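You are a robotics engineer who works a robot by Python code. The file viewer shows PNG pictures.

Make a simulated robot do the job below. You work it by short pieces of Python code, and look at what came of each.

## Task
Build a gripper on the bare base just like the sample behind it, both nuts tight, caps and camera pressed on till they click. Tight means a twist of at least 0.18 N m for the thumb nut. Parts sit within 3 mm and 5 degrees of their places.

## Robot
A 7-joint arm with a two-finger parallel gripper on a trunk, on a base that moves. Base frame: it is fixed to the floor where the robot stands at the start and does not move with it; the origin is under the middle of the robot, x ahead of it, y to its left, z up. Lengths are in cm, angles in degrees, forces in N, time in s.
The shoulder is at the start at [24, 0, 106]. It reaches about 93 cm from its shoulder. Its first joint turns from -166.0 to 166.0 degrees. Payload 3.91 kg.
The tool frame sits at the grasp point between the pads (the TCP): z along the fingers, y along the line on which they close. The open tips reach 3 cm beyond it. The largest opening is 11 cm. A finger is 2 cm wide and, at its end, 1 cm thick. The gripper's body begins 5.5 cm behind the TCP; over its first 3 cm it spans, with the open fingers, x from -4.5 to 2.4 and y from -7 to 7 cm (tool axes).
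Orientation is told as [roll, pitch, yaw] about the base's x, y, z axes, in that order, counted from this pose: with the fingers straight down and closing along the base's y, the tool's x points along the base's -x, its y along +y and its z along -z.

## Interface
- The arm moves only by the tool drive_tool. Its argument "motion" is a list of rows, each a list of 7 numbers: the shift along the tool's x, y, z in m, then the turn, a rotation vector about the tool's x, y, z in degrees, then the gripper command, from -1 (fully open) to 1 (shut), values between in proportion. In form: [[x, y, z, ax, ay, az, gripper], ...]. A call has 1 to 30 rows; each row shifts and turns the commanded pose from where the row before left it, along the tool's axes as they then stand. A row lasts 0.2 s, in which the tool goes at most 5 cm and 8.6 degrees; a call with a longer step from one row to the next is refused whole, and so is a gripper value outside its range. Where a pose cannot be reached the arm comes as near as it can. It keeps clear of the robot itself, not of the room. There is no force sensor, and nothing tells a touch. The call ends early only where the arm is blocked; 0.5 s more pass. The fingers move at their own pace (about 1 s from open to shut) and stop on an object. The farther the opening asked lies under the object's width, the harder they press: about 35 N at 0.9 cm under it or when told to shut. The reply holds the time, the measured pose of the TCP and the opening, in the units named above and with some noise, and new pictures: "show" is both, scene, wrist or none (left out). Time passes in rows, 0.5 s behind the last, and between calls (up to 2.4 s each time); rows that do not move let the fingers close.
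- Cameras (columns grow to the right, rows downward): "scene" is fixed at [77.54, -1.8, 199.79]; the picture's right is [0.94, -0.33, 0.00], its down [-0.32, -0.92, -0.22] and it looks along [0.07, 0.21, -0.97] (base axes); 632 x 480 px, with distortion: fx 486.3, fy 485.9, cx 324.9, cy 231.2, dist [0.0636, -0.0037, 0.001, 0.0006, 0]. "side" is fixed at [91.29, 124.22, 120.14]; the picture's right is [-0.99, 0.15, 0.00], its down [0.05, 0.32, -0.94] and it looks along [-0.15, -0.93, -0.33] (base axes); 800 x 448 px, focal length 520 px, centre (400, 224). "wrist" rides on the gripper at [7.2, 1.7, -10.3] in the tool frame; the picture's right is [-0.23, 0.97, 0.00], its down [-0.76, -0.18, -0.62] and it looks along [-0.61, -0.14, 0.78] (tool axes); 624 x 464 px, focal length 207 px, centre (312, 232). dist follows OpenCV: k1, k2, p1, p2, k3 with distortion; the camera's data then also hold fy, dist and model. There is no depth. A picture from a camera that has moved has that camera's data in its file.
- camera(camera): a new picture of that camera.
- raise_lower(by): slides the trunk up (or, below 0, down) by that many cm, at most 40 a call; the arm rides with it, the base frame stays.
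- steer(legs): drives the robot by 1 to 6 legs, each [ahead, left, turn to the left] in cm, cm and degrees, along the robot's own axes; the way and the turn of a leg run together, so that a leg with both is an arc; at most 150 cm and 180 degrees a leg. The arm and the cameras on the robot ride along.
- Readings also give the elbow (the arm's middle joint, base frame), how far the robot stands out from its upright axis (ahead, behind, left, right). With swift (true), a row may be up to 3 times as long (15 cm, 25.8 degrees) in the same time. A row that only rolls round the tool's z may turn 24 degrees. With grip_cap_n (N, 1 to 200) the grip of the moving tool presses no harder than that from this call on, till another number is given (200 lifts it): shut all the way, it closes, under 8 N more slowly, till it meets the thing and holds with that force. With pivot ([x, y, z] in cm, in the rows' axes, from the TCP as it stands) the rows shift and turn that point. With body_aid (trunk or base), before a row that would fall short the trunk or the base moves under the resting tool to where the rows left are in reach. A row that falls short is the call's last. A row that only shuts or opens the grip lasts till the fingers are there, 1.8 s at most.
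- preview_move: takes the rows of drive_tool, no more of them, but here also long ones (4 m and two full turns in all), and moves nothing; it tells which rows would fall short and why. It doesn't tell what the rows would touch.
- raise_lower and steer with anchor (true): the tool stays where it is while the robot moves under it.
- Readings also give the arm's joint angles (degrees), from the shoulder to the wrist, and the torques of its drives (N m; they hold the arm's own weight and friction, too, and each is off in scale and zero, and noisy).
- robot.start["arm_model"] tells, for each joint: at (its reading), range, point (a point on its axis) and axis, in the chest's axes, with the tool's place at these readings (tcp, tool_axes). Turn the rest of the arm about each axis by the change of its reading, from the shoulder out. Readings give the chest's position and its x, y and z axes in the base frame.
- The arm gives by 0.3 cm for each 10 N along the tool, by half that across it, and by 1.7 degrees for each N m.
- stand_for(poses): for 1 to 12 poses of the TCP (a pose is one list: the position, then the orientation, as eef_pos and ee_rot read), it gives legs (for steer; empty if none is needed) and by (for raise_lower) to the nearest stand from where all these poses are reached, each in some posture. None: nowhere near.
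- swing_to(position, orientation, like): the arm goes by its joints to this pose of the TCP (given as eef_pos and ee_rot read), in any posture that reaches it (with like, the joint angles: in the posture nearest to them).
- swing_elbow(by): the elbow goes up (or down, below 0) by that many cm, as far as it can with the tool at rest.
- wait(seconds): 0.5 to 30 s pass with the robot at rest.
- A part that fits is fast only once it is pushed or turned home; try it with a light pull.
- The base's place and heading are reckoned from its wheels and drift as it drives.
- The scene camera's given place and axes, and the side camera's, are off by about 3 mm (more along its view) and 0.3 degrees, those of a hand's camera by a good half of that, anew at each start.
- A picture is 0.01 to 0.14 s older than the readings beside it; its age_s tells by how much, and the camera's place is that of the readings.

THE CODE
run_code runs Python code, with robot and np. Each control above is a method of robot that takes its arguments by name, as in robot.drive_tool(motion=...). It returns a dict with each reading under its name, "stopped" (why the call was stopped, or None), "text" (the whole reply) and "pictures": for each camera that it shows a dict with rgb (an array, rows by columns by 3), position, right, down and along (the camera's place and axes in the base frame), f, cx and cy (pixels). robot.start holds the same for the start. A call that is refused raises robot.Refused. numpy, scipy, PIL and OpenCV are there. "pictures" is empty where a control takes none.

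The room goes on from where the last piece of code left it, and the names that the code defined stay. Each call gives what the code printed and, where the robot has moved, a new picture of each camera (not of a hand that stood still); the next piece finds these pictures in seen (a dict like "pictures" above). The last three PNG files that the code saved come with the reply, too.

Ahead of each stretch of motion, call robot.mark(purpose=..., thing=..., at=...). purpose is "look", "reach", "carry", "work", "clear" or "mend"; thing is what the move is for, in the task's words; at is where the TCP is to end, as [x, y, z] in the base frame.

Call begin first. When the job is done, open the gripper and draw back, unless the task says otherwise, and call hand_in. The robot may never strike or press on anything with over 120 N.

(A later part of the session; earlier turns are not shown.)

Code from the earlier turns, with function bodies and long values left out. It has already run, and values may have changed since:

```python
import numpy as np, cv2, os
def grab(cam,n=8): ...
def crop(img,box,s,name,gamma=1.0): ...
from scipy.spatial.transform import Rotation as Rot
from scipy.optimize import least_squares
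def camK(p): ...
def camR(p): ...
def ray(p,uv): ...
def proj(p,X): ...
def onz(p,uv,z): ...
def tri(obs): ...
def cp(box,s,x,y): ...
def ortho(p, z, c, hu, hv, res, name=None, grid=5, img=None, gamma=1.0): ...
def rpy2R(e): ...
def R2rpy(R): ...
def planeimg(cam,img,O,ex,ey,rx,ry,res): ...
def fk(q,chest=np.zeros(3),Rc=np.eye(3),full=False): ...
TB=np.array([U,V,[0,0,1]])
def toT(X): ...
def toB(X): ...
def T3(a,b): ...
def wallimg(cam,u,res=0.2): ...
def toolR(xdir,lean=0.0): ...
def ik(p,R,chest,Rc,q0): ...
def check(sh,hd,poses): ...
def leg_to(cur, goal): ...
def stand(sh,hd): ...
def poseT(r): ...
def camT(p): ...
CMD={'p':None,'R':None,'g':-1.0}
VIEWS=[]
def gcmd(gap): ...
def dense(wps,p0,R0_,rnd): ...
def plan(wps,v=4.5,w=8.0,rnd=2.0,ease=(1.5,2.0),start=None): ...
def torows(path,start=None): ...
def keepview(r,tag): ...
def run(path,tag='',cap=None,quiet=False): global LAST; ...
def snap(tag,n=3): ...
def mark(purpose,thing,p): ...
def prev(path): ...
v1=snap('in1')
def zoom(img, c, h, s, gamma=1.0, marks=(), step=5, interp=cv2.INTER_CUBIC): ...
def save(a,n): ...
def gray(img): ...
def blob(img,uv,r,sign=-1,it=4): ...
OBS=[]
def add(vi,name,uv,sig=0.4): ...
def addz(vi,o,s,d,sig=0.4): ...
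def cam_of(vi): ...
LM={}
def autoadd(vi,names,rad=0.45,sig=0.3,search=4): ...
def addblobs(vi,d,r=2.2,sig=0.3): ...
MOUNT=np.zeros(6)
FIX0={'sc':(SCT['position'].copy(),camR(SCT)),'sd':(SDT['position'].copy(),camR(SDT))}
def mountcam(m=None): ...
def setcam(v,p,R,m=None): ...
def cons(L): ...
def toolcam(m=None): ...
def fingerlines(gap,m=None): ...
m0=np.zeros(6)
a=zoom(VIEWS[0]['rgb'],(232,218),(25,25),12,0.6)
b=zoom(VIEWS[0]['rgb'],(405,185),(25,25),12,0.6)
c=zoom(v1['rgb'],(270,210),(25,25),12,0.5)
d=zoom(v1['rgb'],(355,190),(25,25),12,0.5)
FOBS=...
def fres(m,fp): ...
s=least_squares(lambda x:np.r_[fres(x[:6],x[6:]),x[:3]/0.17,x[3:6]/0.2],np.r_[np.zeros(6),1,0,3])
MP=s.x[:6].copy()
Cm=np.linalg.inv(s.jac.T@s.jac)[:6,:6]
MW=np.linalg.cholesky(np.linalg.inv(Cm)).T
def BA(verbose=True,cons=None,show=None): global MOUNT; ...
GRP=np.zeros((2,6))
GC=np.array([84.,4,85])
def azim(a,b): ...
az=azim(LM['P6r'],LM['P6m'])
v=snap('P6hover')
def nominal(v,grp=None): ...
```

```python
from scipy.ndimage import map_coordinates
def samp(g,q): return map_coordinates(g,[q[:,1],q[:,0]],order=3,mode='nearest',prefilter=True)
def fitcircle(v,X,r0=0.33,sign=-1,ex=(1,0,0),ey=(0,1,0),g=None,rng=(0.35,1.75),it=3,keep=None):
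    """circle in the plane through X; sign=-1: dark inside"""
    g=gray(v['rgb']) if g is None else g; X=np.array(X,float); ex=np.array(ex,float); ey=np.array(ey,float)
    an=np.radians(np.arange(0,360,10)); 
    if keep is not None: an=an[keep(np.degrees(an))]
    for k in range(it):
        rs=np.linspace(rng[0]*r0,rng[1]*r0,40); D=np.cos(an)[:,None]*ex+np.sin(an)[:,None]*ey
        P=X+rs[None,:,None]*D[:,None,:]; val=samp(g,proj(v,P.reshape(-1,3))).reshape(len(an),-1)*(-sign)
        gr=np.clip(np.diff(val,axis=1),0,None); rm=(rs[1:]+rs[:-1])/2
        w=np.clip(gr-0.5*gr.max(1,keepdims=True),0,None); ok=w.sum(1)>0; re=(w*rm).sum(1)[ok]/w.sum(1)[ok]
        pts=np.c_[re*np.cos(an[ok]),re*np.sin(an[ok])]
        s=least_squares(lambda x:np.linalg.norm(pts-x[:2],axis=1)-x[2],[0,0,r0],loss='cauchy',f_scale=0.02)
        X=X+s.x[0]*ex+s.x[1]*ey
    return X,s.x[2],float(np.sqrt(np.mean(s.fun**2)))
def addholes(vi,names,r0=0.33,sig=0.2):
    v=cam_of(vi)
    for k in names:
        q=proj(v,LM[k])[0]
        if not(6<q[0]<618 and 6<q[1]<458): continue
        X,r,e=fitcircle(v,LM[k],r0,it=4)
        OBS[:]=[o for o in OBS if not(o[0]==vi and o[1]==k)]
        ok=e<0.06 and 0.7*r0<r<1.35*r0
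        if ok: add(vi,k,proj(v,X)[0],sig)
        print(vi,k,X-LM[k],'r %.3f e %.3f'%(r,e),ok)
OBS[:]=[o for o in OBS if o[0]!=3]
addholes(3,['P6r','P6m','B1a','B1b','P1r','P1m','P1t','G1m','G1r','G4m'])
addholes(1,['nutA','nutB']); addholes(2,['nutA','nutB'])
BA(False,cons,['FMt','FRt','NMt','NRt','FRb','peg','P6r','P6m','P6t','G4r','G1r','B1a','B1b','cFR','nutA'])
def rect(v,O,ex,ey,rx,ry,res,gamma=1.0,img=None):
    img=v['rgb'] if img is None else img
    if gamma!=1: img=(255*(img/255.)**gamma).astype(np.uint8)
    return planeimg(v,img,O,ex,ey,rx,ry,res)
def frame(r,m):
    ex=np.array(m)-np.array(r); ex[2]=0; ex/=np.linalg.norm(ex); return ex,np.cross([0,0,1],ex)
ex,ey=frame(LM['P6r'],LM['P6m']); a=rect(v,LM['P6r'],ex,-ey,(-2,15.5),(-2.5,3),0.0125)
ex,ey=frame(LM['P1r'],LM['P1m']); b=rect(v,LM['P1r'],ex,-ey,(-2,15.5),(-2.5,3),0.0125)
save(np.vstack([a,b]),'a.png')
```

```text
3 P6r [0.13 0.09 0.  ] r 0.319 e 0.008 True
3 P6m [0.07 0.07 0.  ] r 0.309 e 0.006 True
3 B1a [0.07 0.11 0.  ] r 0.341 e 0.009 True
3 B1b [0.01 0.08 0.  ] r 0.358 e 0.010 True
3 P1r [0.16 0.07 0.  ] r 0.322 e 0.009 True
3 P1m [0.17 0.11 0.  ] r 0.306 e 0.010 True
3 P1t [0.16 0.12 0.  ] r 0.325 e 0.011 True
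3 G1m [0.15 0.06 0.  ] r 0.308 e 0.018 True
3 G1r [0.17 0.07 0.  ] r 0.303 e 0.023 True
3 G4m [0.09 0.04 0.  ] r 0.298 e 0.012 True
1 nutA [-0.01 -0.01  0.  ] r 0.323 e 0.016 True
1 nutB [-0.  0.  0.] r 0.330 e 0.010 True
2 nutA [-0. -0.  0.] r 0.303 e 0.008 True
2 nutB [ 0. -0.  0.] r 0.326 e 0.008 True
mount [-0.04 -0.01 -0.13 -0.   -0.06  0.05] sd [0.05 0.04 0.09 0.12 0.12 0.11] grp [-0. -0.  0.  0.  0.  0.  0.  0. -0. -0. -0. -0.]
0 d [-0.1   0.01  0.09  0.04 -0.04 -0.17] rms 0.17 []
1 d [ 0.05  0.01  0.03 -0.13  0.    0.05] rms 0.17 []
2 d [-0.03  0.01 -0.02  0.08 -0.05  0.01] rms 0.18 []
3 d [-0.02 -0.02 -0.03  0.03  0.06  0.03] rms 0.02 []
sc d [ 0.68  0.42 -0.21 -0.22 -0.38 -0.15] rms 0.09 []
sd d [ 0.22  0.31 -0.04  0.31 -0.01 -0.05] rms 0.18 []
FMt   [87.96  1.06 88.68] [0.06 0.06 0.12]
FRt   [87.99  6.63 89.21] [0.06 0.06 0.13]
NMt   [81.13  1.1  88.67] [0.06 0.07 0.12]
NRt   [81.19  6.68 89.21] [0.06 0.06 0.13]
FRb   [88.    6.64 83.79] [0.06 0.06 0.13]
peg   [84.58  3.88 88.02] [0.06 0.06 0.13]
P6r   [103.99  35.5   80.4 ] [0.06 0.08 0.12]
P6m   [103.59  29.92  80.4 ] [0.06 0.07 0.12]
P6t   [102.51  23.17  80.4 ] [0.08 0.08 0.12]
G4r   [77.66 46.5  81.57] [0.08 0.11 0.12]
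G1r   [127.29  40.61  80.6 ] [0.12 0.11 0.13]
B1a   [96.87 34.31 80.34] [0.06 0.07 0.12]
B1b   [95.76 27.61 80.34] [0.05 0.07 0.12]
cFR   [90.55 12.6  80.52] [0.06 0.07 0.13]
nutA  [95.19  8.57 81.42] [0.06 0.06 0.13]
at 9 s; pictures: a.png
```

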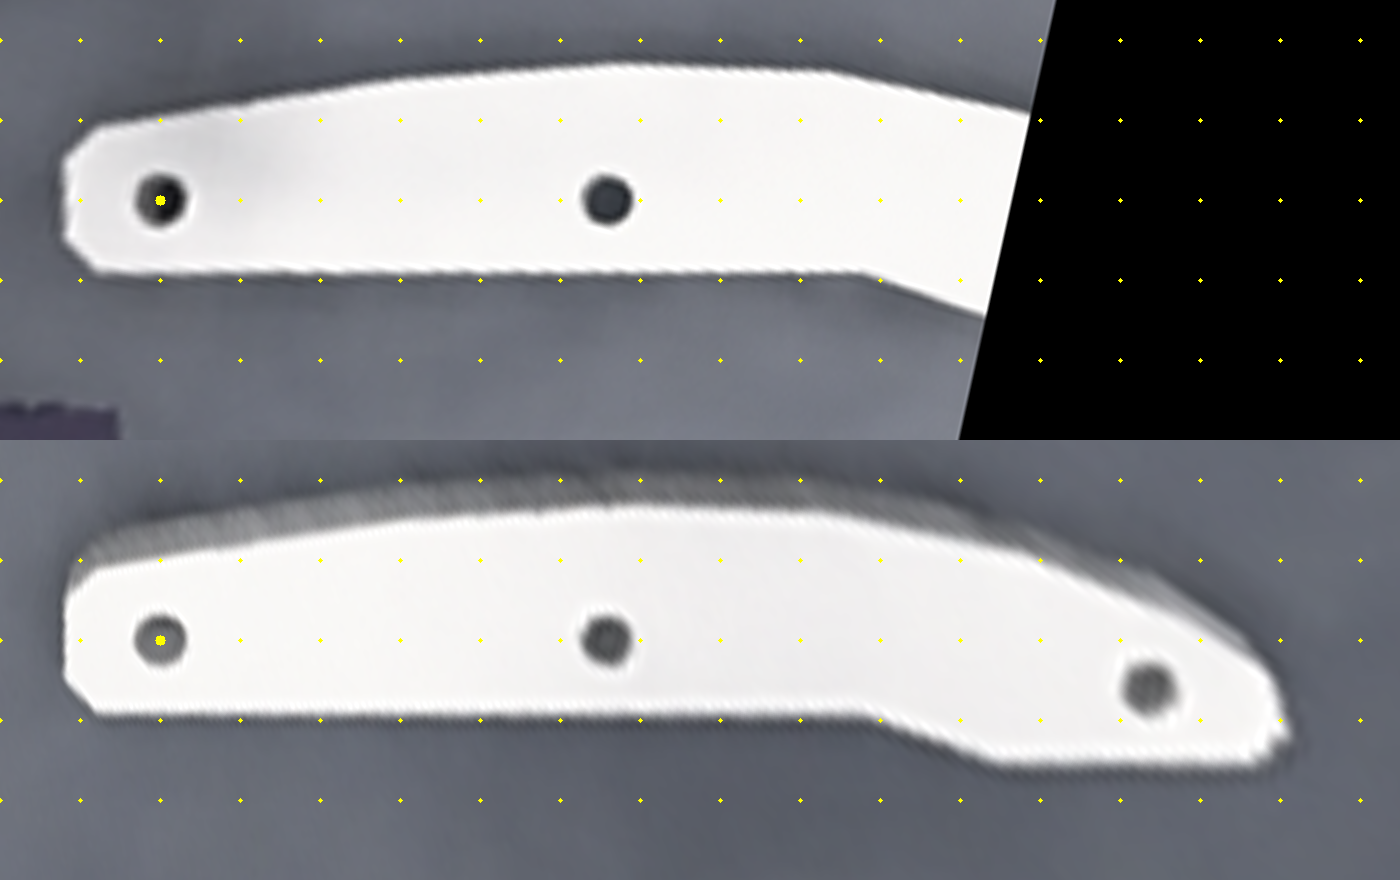

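```python
def rootgrasp(r,m,hand=+1,x=0.3):
    ex,ey=frame(r,m); p=np.array(r)+x*ex+hand*0.09*ey
    return p,azim(r,m)+hand*4.5
p,az=rootgrasp(LM['P6r'],LM['P6m']); p[2]=83.0; print(p,az)
run(plan([(p,toolR(az),gcmd(3.4))],v=2.0),'P6down'); v=nominal(snap('P6down'))
addholes(4,['P6r','P6m','B1a','P1r','P1m','P1t','G1m','G1r'])
BA(False,cons,['FMt','FRt','P6r','P6m','B1a'])
save(zoom(v['rgb'],(310,130),(100,130),4,1.0,step=10),'a.png')
```

```text
[104.05  35.2   83.  ] -89.57846191084494
P6down rows 4 t 9.9 pos [104.12  35.22  83.16] err [0.07 0.02 0.16] [ 0.    0.   -0.22] gap 3.37 
   q [-45.9, 93.5, 96.4, 102.0, 87.8, 83.1, 53.9] tq [0.04, 16.79, -8.57, -1.58, 0.11, -0.08, -0.08] elbow [ 73.12  53.7  107.81] chestz 106.05
view 4 P6down
4 P6r [ 0.02 -0.02  0.  ] r 0.324 e 0.010 True
4 P6m [ 0.08 -0.    0.  ] r 0.321 e 0.010 True
4 B1a [ 0.05 -0.09  0.  ] r 0.344 e 0.008 True
4 P1r [0.09 0.14 0.  ] r 0.325 e 0.007 True
4 P1m [0.03 0.13 0.  ] r 0.320 e 0.010 True
4 P1t [-0.05  0.11  0.  ] r 0.327 e 0.013 True
4 G1m [-0.03  0.19  0.  ] r 0.321 e 0.025 True
4 G1r [-0.1   0.18  0.  ] r 0.309 e 0.024 True
mount [-0.04 -0.   -0.14 -0.01 -0.07  0.12] sd [0.05 0.04 0.09 0.11 0.12 0.11] grp [ 0.  0.  0. -0.  0.  0.  0. -0.  0.  0.  0. -0.]
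0 d [-0.11  0.    0.08  0.03 -0.04 -0.1 ] rms 0.17 []
1 d [ 0.06  0.01  0.03 -0.14  0.    0.1 ] rms 0.17 []
2 d [-0.03  0.01 -0.02  0.07 -0.05  0.05] rms 0.18 []
3 d [-0.01 -0.02 -0.03  0.    0.09  0.15] rms 0.04 []
4 d [-0.02 -0.    0.02  0.06  0.01 -0.41] rms 0.03 []
sc d [ 0.67  0.41 -0.21 -0.21 -0.39 -0.14] rms 0.10 []
sd d [ 0.23  0.32 -0.05  0.32  0.01 -0.04] rms 0.19 []
FMt   [87.95  1.06 88.68] [0.06 0.06 0.12]
FRt   [87.99  6.63 89.21] [0.05 0.06 0.13]
P6r   [103.99  35.5   80.4 ] [0.05 0.07 0.11]
P6m   [103.6   29.93  80.4 ] [0.04 0.06 0.11]
B1a   [96.87 34.3  80.33] [0.05 0.06 0.11]
at 10 s; pictures: scene, wrist, side, a.png
```

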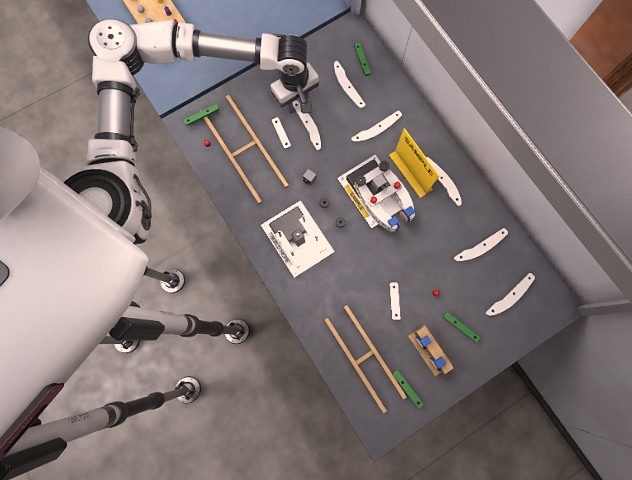

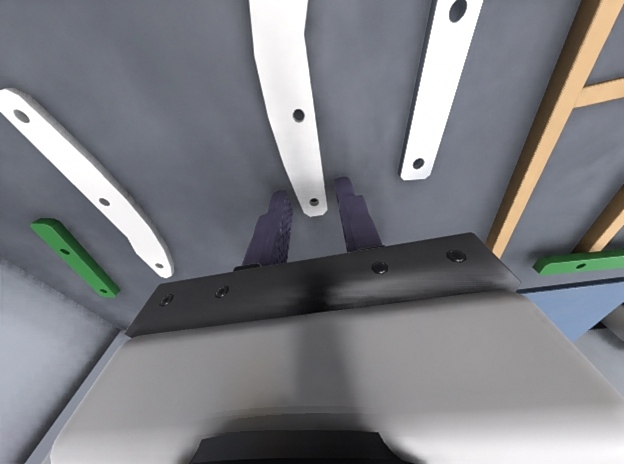

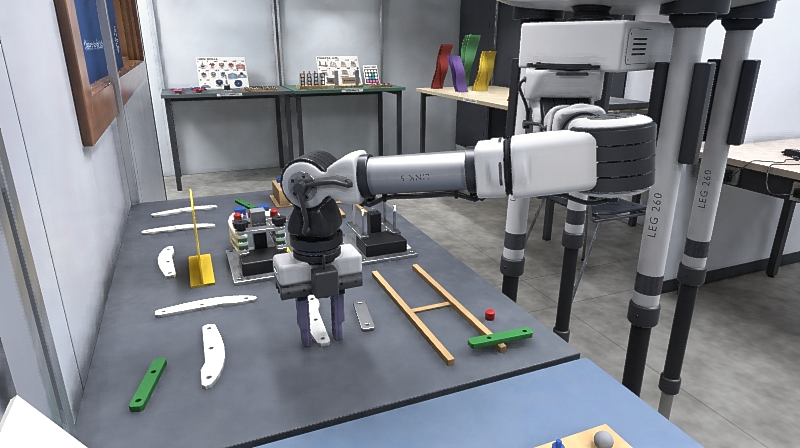

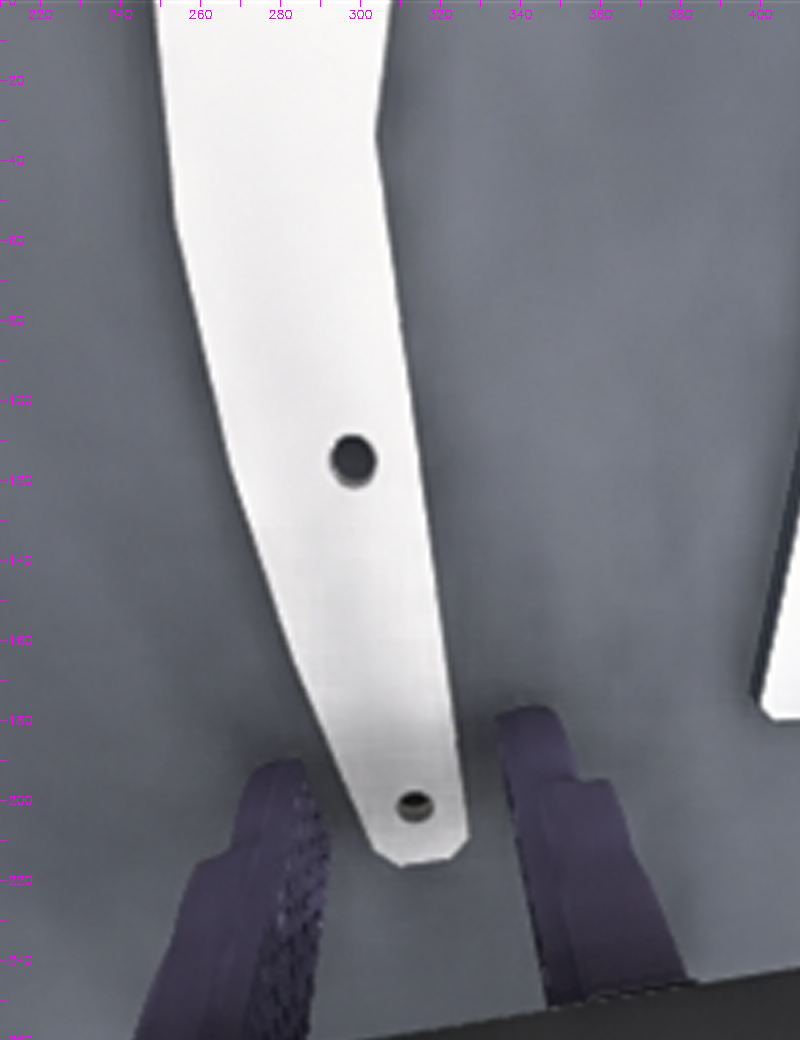

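```python
def grip(g,tag,cap=None,n=1): return run([(CMD['p'].copy(),CMD['R'].copy(),g)]*n,tag,cap=cap)
def inhand(v,guess,z,r0=0.32):
    c=toolcam(); c['rgb']=v['rgb']; out=[]
    for x,y in guess:
        X,r,e=fitcircle(c,(x,y,z),r0,it=5); out.append(X); print('  hole',X,'r %.3f e %.3f'%(r,e))
    if len(out)>1: d=out[1]-out[0]; print('  spacing %.3f angle %.2f'%(np.linalg.norm(d),np.degrees(np.arctan2(d[1],d[0]))))
    return np.array(out)
def tool_of(v,X): p,R=v['pose']; return (np.array(X)-p)@R
H0=tool_of(v,[LM['P6r'],LM['P6m']]); print(H0)
grip(1.0,'close',cap=20); v=nominal(snap('P6closed'))
H=inhand(v,H0[:,:2],H0[0,2])
save(zoom(v['rgb'],(310,130),(100,130),4,1.0,step=10),'a.png')
```

```text
[[-0.3   0.04  2.62]
 [ 5.27  0.43  2.61]]
close rows 1 t 11.4 pos [104.11  35.22  83.15] err [0.06 0.02 0.15] [-0.    0.1   0.08] gap 2.01 
   q [-45.9, 93.5, 96.4, 102.0, 87.8, 83.0, 53.5] tq [-0.24, 16.78, -9.1, -1.57, 0.06, -0.04, -0.03] elbow [ 73.12  53.7  107.81] chestz 106.04
view 5 P6closed
  hole [-0.33  0.07  2.62] r 0.330 e 0.011
  hole [5.26 0.47 2.62] r 0.326 e 0.009
  spacing 5.608 angle 4.16
at 11 s; pictures: scene, wrist, side, a.png
```

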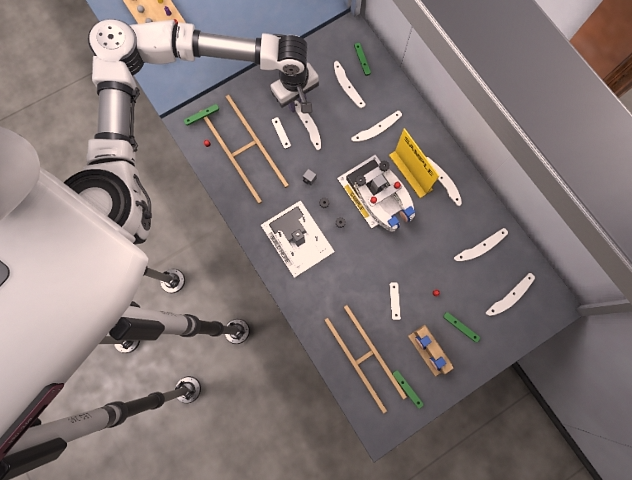

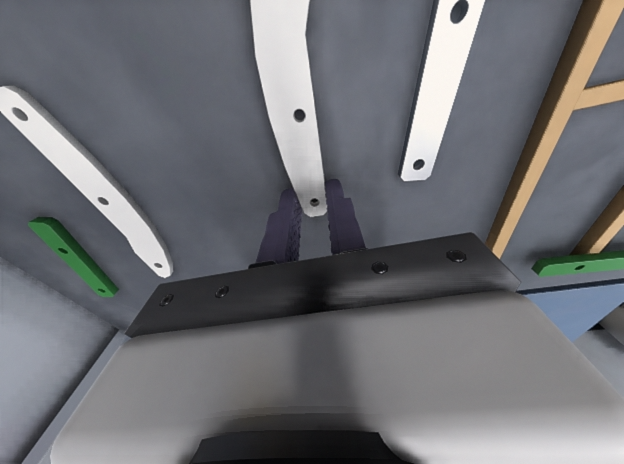

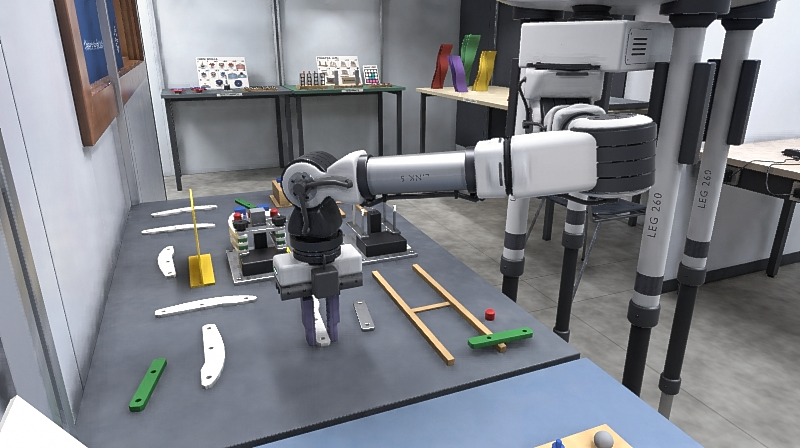

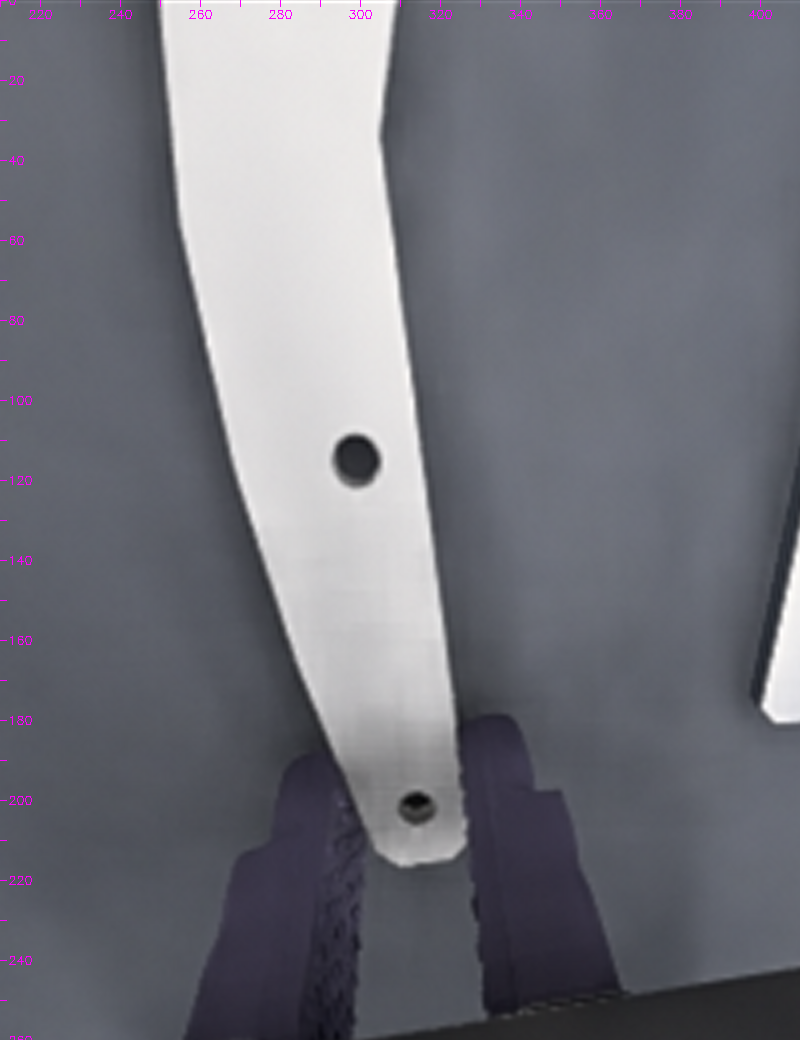

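```python
def align(H,targets,Rbase,ztop):
    """pose (p,R) so that tool points H land on targets in xy; H[0] at height ztop; only yaw is changed from Rbase"""
    W=H@Rbase.T; T=np.array(targets,float)
    if len(H)>1:
        d=azim(T[0],T[1])-azim(W[0],W[1]); R=Rot.from_euler('z',d,degrees=True).as_matrix()@Rbase
    else: R=Rbase
    W=H@R.T; p=T.mean(0)-W.mean(0); p[2]=ztop-W[0,2]
    return p,R
def pin(n): return (LM[n+'t']+LM[n+'b'])/2 if n+'b' in LM else LM[n+'t']
p,R=align(H,[pin('FR'),pin('FM')],toolR(-86),90.3); print(p,R2rpy(TB.T@R))
mark('carry','finger plate',(p[0],p[1],86.9))
c=CMD['p']
run(plan([(c+[0,0,3.5],CMD['R'],None),((96,31,91),R,None),((88.5,17,94.3),R,None),(p+[0,2,0.6],R,None),(p,R,None)],rnd=3),'P6carry'); v=nominal(snap('P6over'))
H=inhand(v,H[:,:2],H[0,2])
save(zoom(v['rgb'],(310,120),(110,120),5,1.0,step=10,marks=[proj(v,LM[k]) for k in ('NMt','NRt','peg','cFF','cFR','cNR','cNF','nutA','nutB','kN','NMb','FMt','FRt')]),'a.png')
```

```text
[88.08  6.33 92.92] [  0.    0.  107.8]
P6carry rows 11 t 14.1 pos [88.25  6.26 93.01] err [ 0.17 -0.07  0.09] [-0.01  0.1  -0.3 ] gap 2.01 
   q [-21.4, 107.3, 85.4, 129.0, 73.4, 82.7, -1.0] tq [-0.79, 12.1, -7.36, -2.99, 0.2, -0.09, -0.04] elbow [ 83.41  41.76 117.01] chestz 106.06
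view 6 P6over
  hole [-0.3   0.07  2.62] r 0.330 e 0.051
  hole [5.27 0.47 2.62] r 0.329 e 0.023
  spacing 5.589 angle 4.11
at 14 s; pictures: scene, wrist, side, a.png
```

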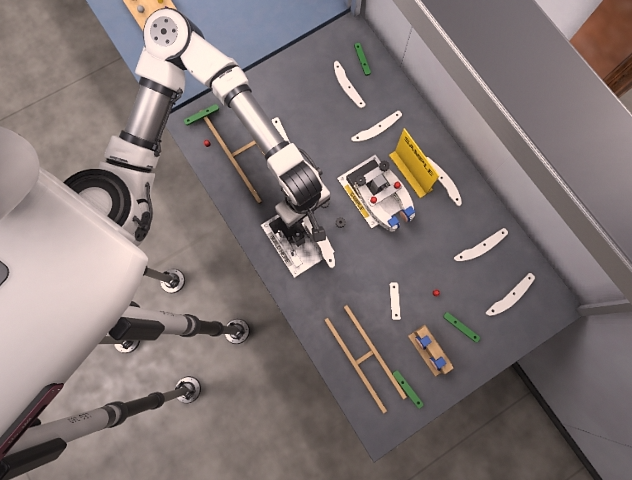

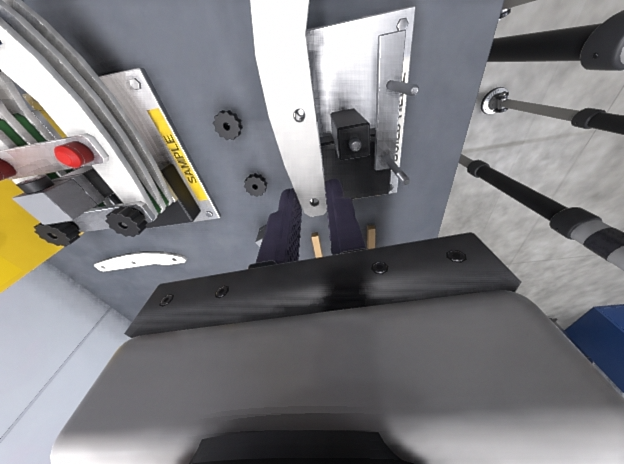

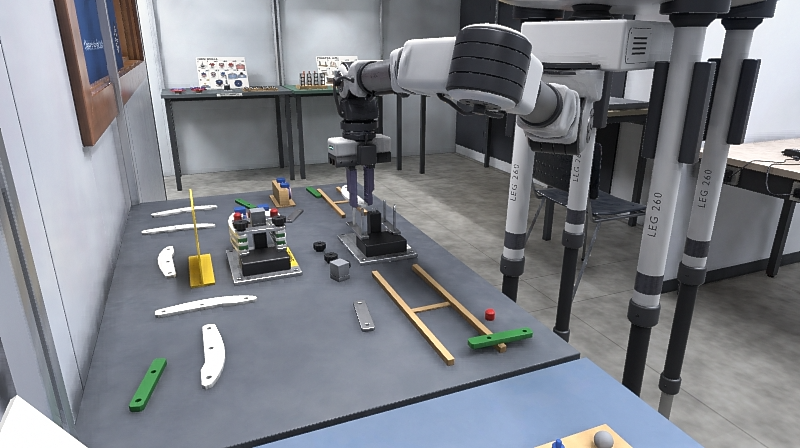

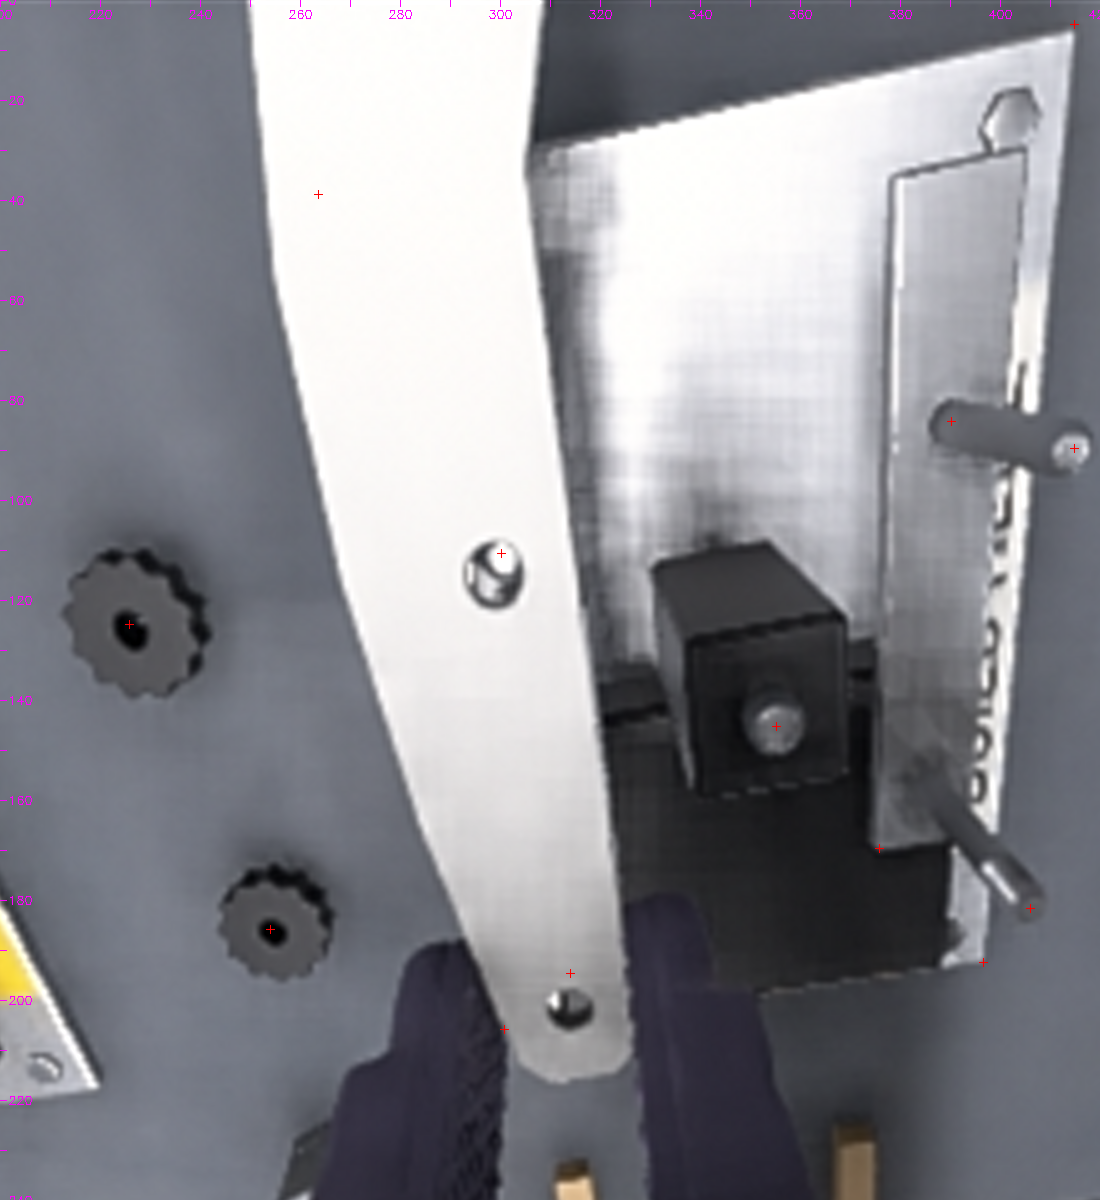

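```python
addholes(6,['nutA','nutB','P2t','P2m','P2r']); addholes(2,['P2t','P2m','P2r']); addholes(1,['P2t','P2m','P2r','B1a','B1b'])
def addtop(vi,k,r0=0.19,sig=0.2):
    v=cam_of(vi); X,r,e=fitcircle(v,LM[k],r0,sign=+1,it=4,rng=(0.3,1.6)); ok=e<0.04
    if ok:
        OBS[:]=[o for o in OBS if not(o[0]==vi and o[1]==k)]; add(vi,k,proj(v,X)[0],sig)
    print(vi,k,X-LM[k],'r %.3f e %.3f'%(r,e),ok)
addtop(6,'NMt'); addtop(2,'NMt'); addtop(2,'FMt'); addtop(1,'FMt'); addtop(1,'FRt'); addtop(1,'NRt')
save(zoom(v['rgb'],(375,105),(60,105),6,1.0),'a.png')
save(np.hstack([zoom(v['rgb'],(299,114),(12,12),25,1.0,step=1),zoom(v['rgb'],(314,200),(12,12),25,1.0,step=1)]),'b.png')
```

```text
6 nutA [-0.01  0.09  0.  ] r 0.310 e 0.011 True
6 nutB [0.02 0.09 0.  ] r 0.325 e 0.033 True
6 P2t [-0.03  0.26  0.  ] r 0.283 e 0.024 True
6 P2m [0.03 0.3  0.  ] r 0.263 e 0.020 True
6 P2r [0.1  0.36 0.  ] r 0.283 e 0.027 True
2 P2t [-0.01 -0.02  0.  ] r 0.287 e 0.019 True
2 P2m [-0.    0.01  0.  ] r 0.247 e 0.020 True
2 P2r [-0.02 -0.01  0.  ] r 0.271 e 0.029 True
1 P2t [0.   0.01 0.  ] r 0.283 e 0.026 True
1 P2m [ 0.01 -0.    0.  ] r 0.253 e 0.019 True
1 P2r [-0.    0.03  0.  ] r 0.253 e 0.026 True
1 B1a [-0.03 -0.03  0.  ] r 0.263 e 0.021 True
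1 B1b [ 0.05 -0.02  0.  ] r 0.268 e 0.019 True
6 NMt [0.05 0.01 0.  ] r 0.184 e 0.026 True
2 NMt [0.01 0.   0.  ] r 0.181 e 0.012 True
2 FMt [-0.02 -0.    0.  ] r 0.181 e 0.009 True
1 FMt [-0.02  0.    0.  ] r 0.181 e 0.019 True
1 FRt [-0.    0.02  0.  ] r 0.212 e 0.021 True
1 NRt [0.01 0.   0.  ] r 0.200 e 0.014 True
at 14 s; pictures: a.png, b.png
```

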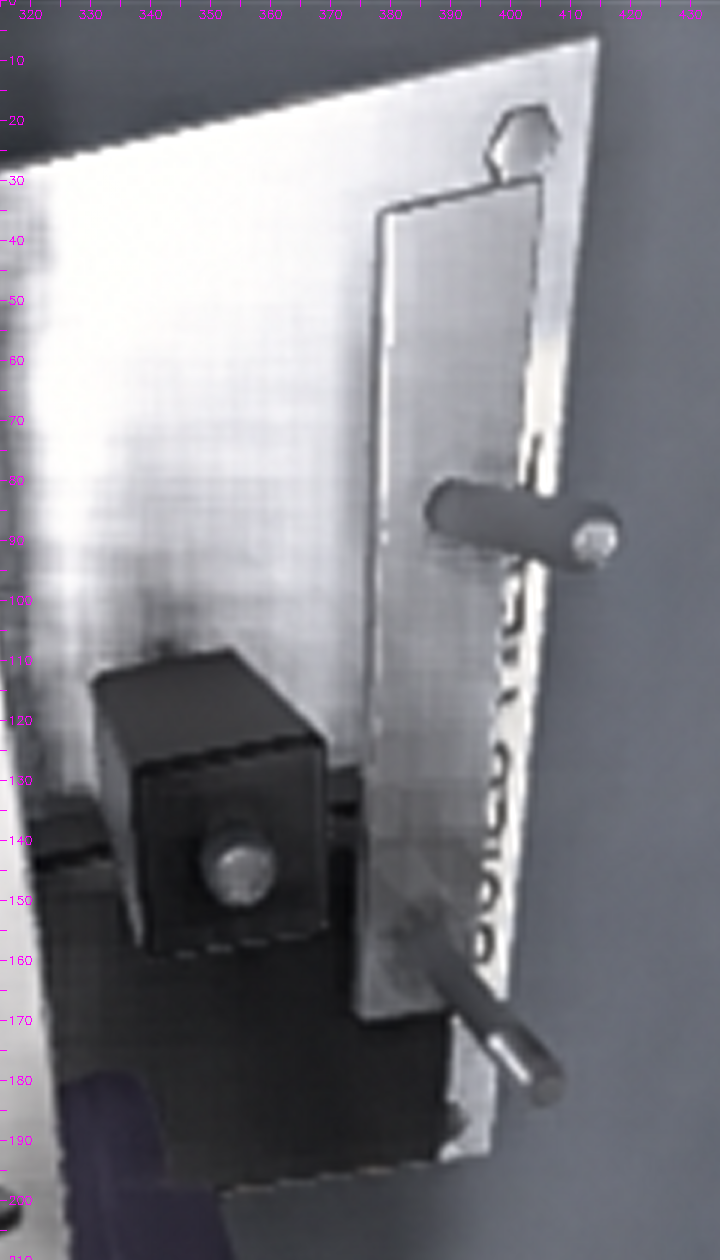

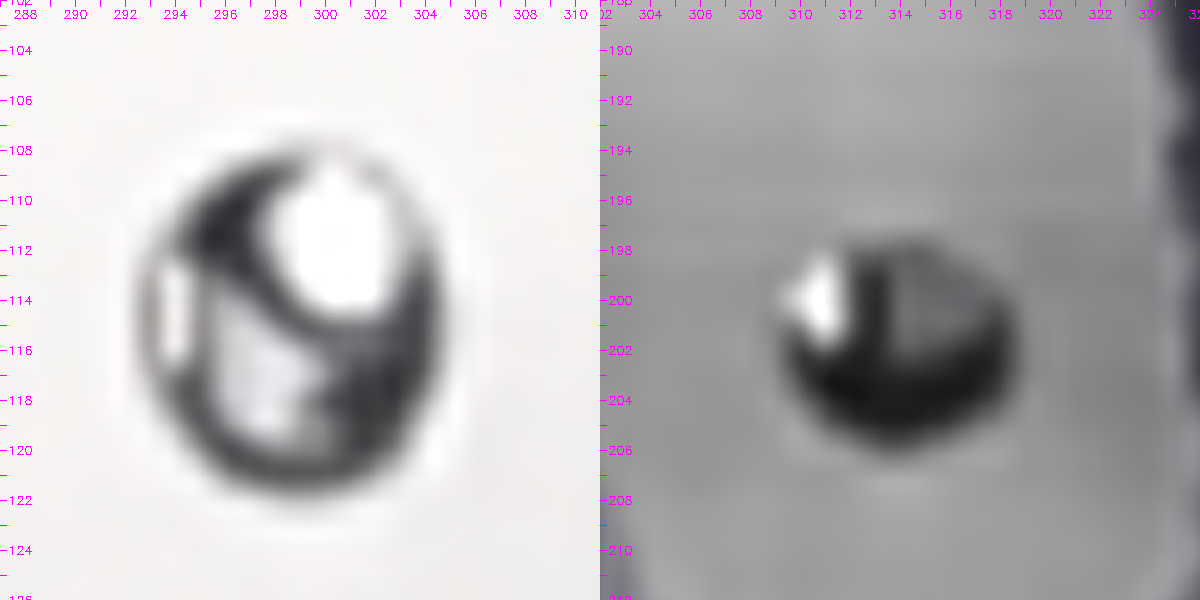

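```python
addz(6,(315,0),6,dict(cNF=(601,37),cNR=(492,1155),kN=(356,1021),peg=(240,877,.4),NMb=(451,508),NRt=(546,1087,.4),pFR=(143,955,.6),pNR=(328,932,.6)))
add(6,'FMt',(300.4,111.2),0.3)
BA(False,cons,['FMt','FRt','NMt','NRt','FRb','peg'])
def miss(v,H,T):
    p,R=v['pose']; W=H@R.T+p; e=np.array(T)-W; print('holes',W,'\npin-hole',e[:,:2].ravel(),'yaw err %.2f'%(azim(T[0],T[1])-azim(W[0],W[1]) if len(H)>1 else 0)); return e
H=np.array([[-0.32,0.07,2.62],[5.265,0.47,2.62]])
miss(v,H,[pin('FR'),pin('FM')])
```

```text
mount [-0.03 -0.   -0.13 -0.01 -0.09  0.13] sd [0.05 0.04 0.08 0.11 0.11 0.1 ] grp [-0. -0. -0.  0. -0.  0.  0.  0.  0.  0.  0. -0.]
0 d [-0.1   0.02  0.07  0.03 -0.03 -0.1 ] rms 0.23 []
1 d [ 0.06  0.    0.02 -0.1  -0.    0.15] rms 0.19 []
2 d [-0.03  0.01 -0.03  0.1  -0.07  0.11] rms 0.19 []
3 d [-0.01 -0.01 -0.03  0.03  0.07  0.15] rms 0.04 []
4 d [-0.03  0.01  0.03  0.07 -0.   -0.42] rms 0.03 []
6 d [ 0.02 -0.03 -0.   -0.09  0.07 -0.25] rms 0.31 [('kN', [1.3, -0.2])]
sc d [ 0.65  0.44 -0.26 -0.21 -0.4  -0.15] rms 0.10 []
sd d [ 0.21  0.27 -0.02  0.35 -0.   -0.05] rms 0.18 []
FMt   [87.95  1.07 88.62] [0.05 0.06 0.11]
FRt   [88.    6.66 89.17] [0.05 0.05 0.11]
NMt   [81.14  1.12 88.62] [0.05 0.06 0.11]
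NRt   [81.2   6.69 89.17] [0.05 0.06 0.11]
FRb   [88.01  6.66 83.77] [0.05 0.06 0.12]
peg   [84.59  3.89 88.03] [0.05 0.06 0.11]
holes [[88.    6.61 90.3 ]
 [87.95  1.01 90.31]] 
pin-hole [-0.    0.05  0.01  0.06] yaw err 0.06
at 14 s; pictures: none, as the robot has not moved
```

```python
p=CMD['p']+[0.0,0.055,0]
run(plan([(p+[0,0,-0.3],CMD['R'],None),(p+[0,0,-1.9],CMD['R'],None)],v=0.5,rnd=0.2,ease=(1,1)),'P6in'); v=nominal(snap('P6in'))
H2=inhand(v,H[:,:2],H[0,2])
save(zoom(v['rgb'],(310,120),(110,120),5,1.0,step=10),'a.png')
```

```text
P6in rows 5 t 15.6 pos [88.2   6.35 90.94] err [ 0.12 -0.03 -0.08] [-0.01  0.1  -0.3 ] gap 2.01 
   q [-21.1, 106.2, 88.1, 129.7, 76.1, 81.1, -1.5] tq [0.1, 12.75, -6.93, -3.09, 0.21, 0.04, -0.07] elbow [ 83.57  42.04 116.07] chestz 106.06
view 7 P6in
  hole [-0.28  0.06  2.62] r 0.316 e 0.064
  hole [5.27 0.47 2.62] r 0.343 e 0.009
  spacing 5.571 angle 4.17
at 16 s; pictures: scene, wrist, side, a.png
```

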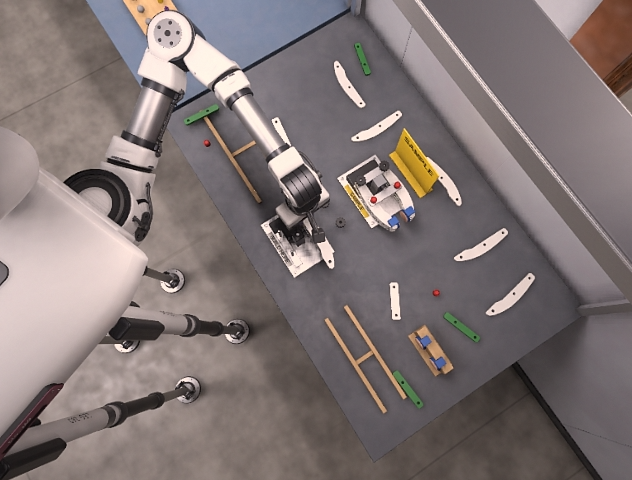

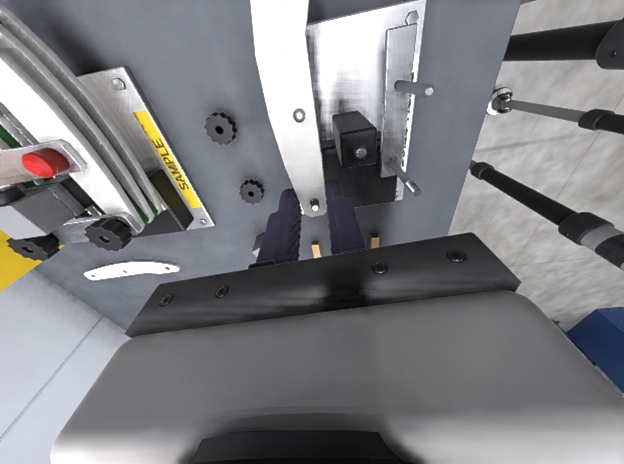

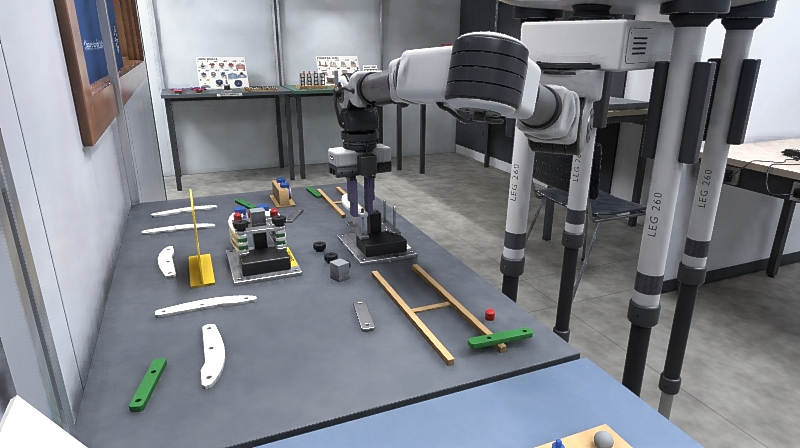

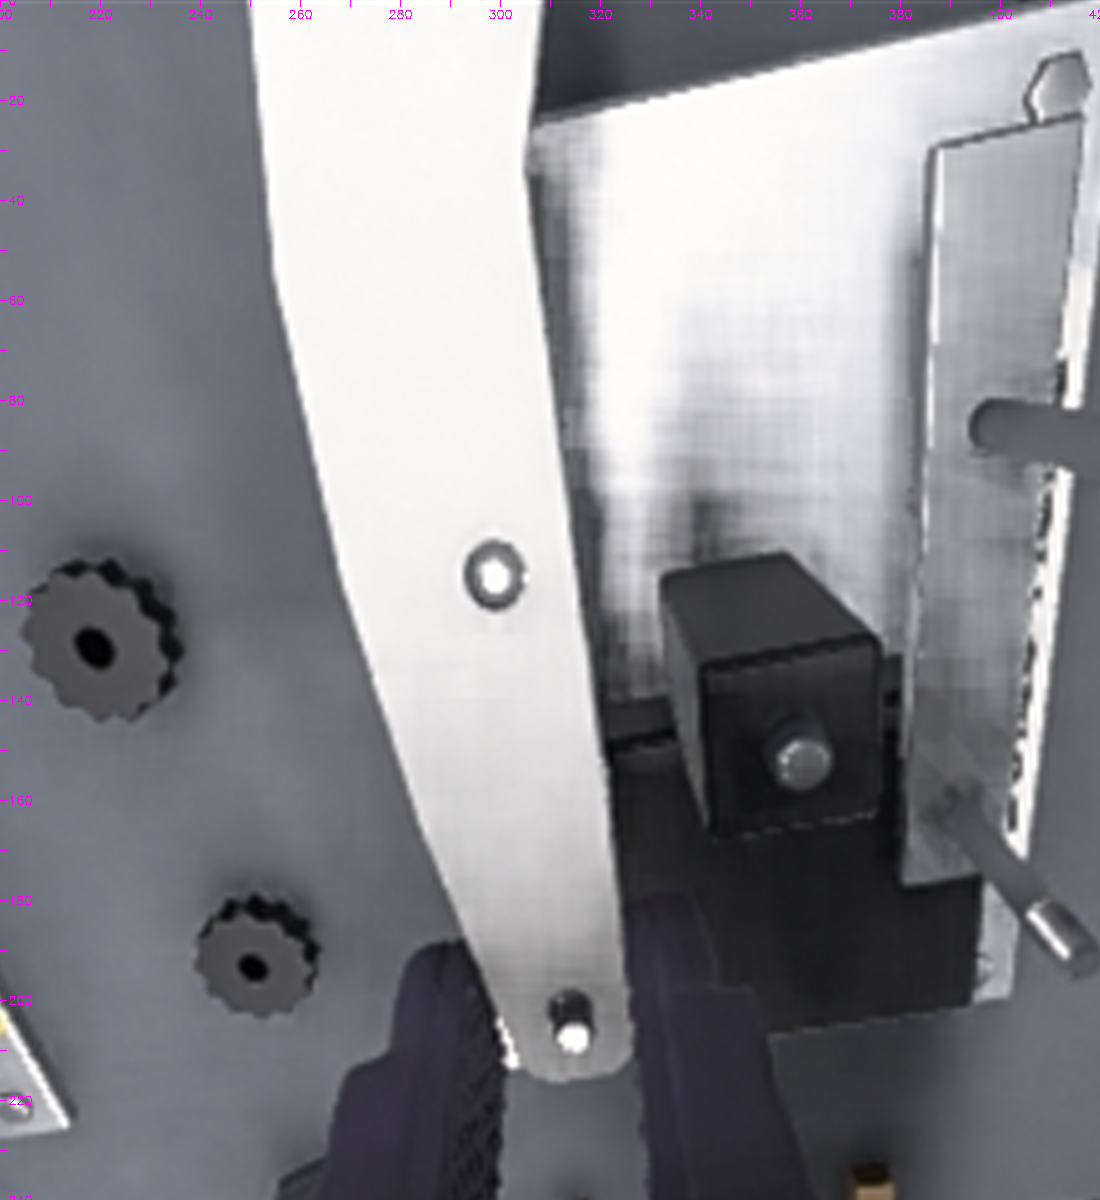

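```python
addholes(7,['nutA','nutB','P2t','P2m','P2r']); addtop(7,'FMt'); addtop(7,'FRt'); addtop(7,'NMt')
p=CMD['p'].copy(); p[2]=86.92
run(plan([(p,CMD['R'],None)],v=1.2),'P6seat'); v=nominal(snap('P6seat'))
H2=inhand(v,H[:,:2],H[0,2])
addholes(8,['nutA','nutB','P2t','P2m','P2r']); addtop(8,'FMt'); addtop(8,'FRt')
save(zoom(v['rgb'],(330,130),(130,130),4,1.0,step=10),'a.png')
```

```text
7 nutA [-0.03  0.03  0.  ] r 0.307 e 0.014 True
7 nutB [-0.    0.04  0.  ] r 0.330 e 0.008 True
7 P2t [-0.02  0.18  0.  ] r 0.323 e 0.017 True
7 P2m [0.  0.2 0. ] r 0.282 e 0.030 True
7 P2r [0.06 0.24 0.  ] r 0.258 e 0.017 True
7 FMt [-0.01 -0.    0.  ] r 0.161 e 0.011 True
7 FRt [-0.05  0.03  0.  ] r 0.216 e 0.014 True
7 NMt [ 0.01 -0.04  0.  ] r 0.179 e 0.022 True
P6seat rows 6 t 17.0 pos [88.24  6.29 87.09] err [ 0.16 -0.1   0.17] [-0.01  0.1  -0.3 ] gap 2.01 
   q [-19.9, 103.7, 93.9, 130.4, 81.7, 78.1, -2.8] tq [-1.25, 12.38, -5.86, -2.3, 0.4, 0.26, -0.05] elbow [ 84.39  41.63 114.41] chestz 106.06
view 8 P6seat
  hole [-0.29  0.06  2.62] r 0.341 e 0.067
  hole [5.25 0.46 2.62] r 0.370 e 0.107
  spacing 5.552 angle 4.16
8 nutA [-0.05 -0.02  0.  ] r 0.309 e 0.007 True
8 nutB [-0.02  0.02  0.  ] r 0.330 e 0.006 True
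8 P2t [-0.1   0.01  0.  ] r 0.261 e 0.035 True
8 P2m [-0.13  0.08  0.  ] r 0.260 e 0.027 True
8 P2r [-0.08  0.2   0.  ] r 0.280 e 0.032 True
8 FMt [ 0.03 -0.02  0.  ] r 0.161 e 0.011 True
8 FRt [-0.02  0.04  0.  ] r 0.256 e 0.054 False
at 17 s; pictures: scene, wrist, side, a.png
```

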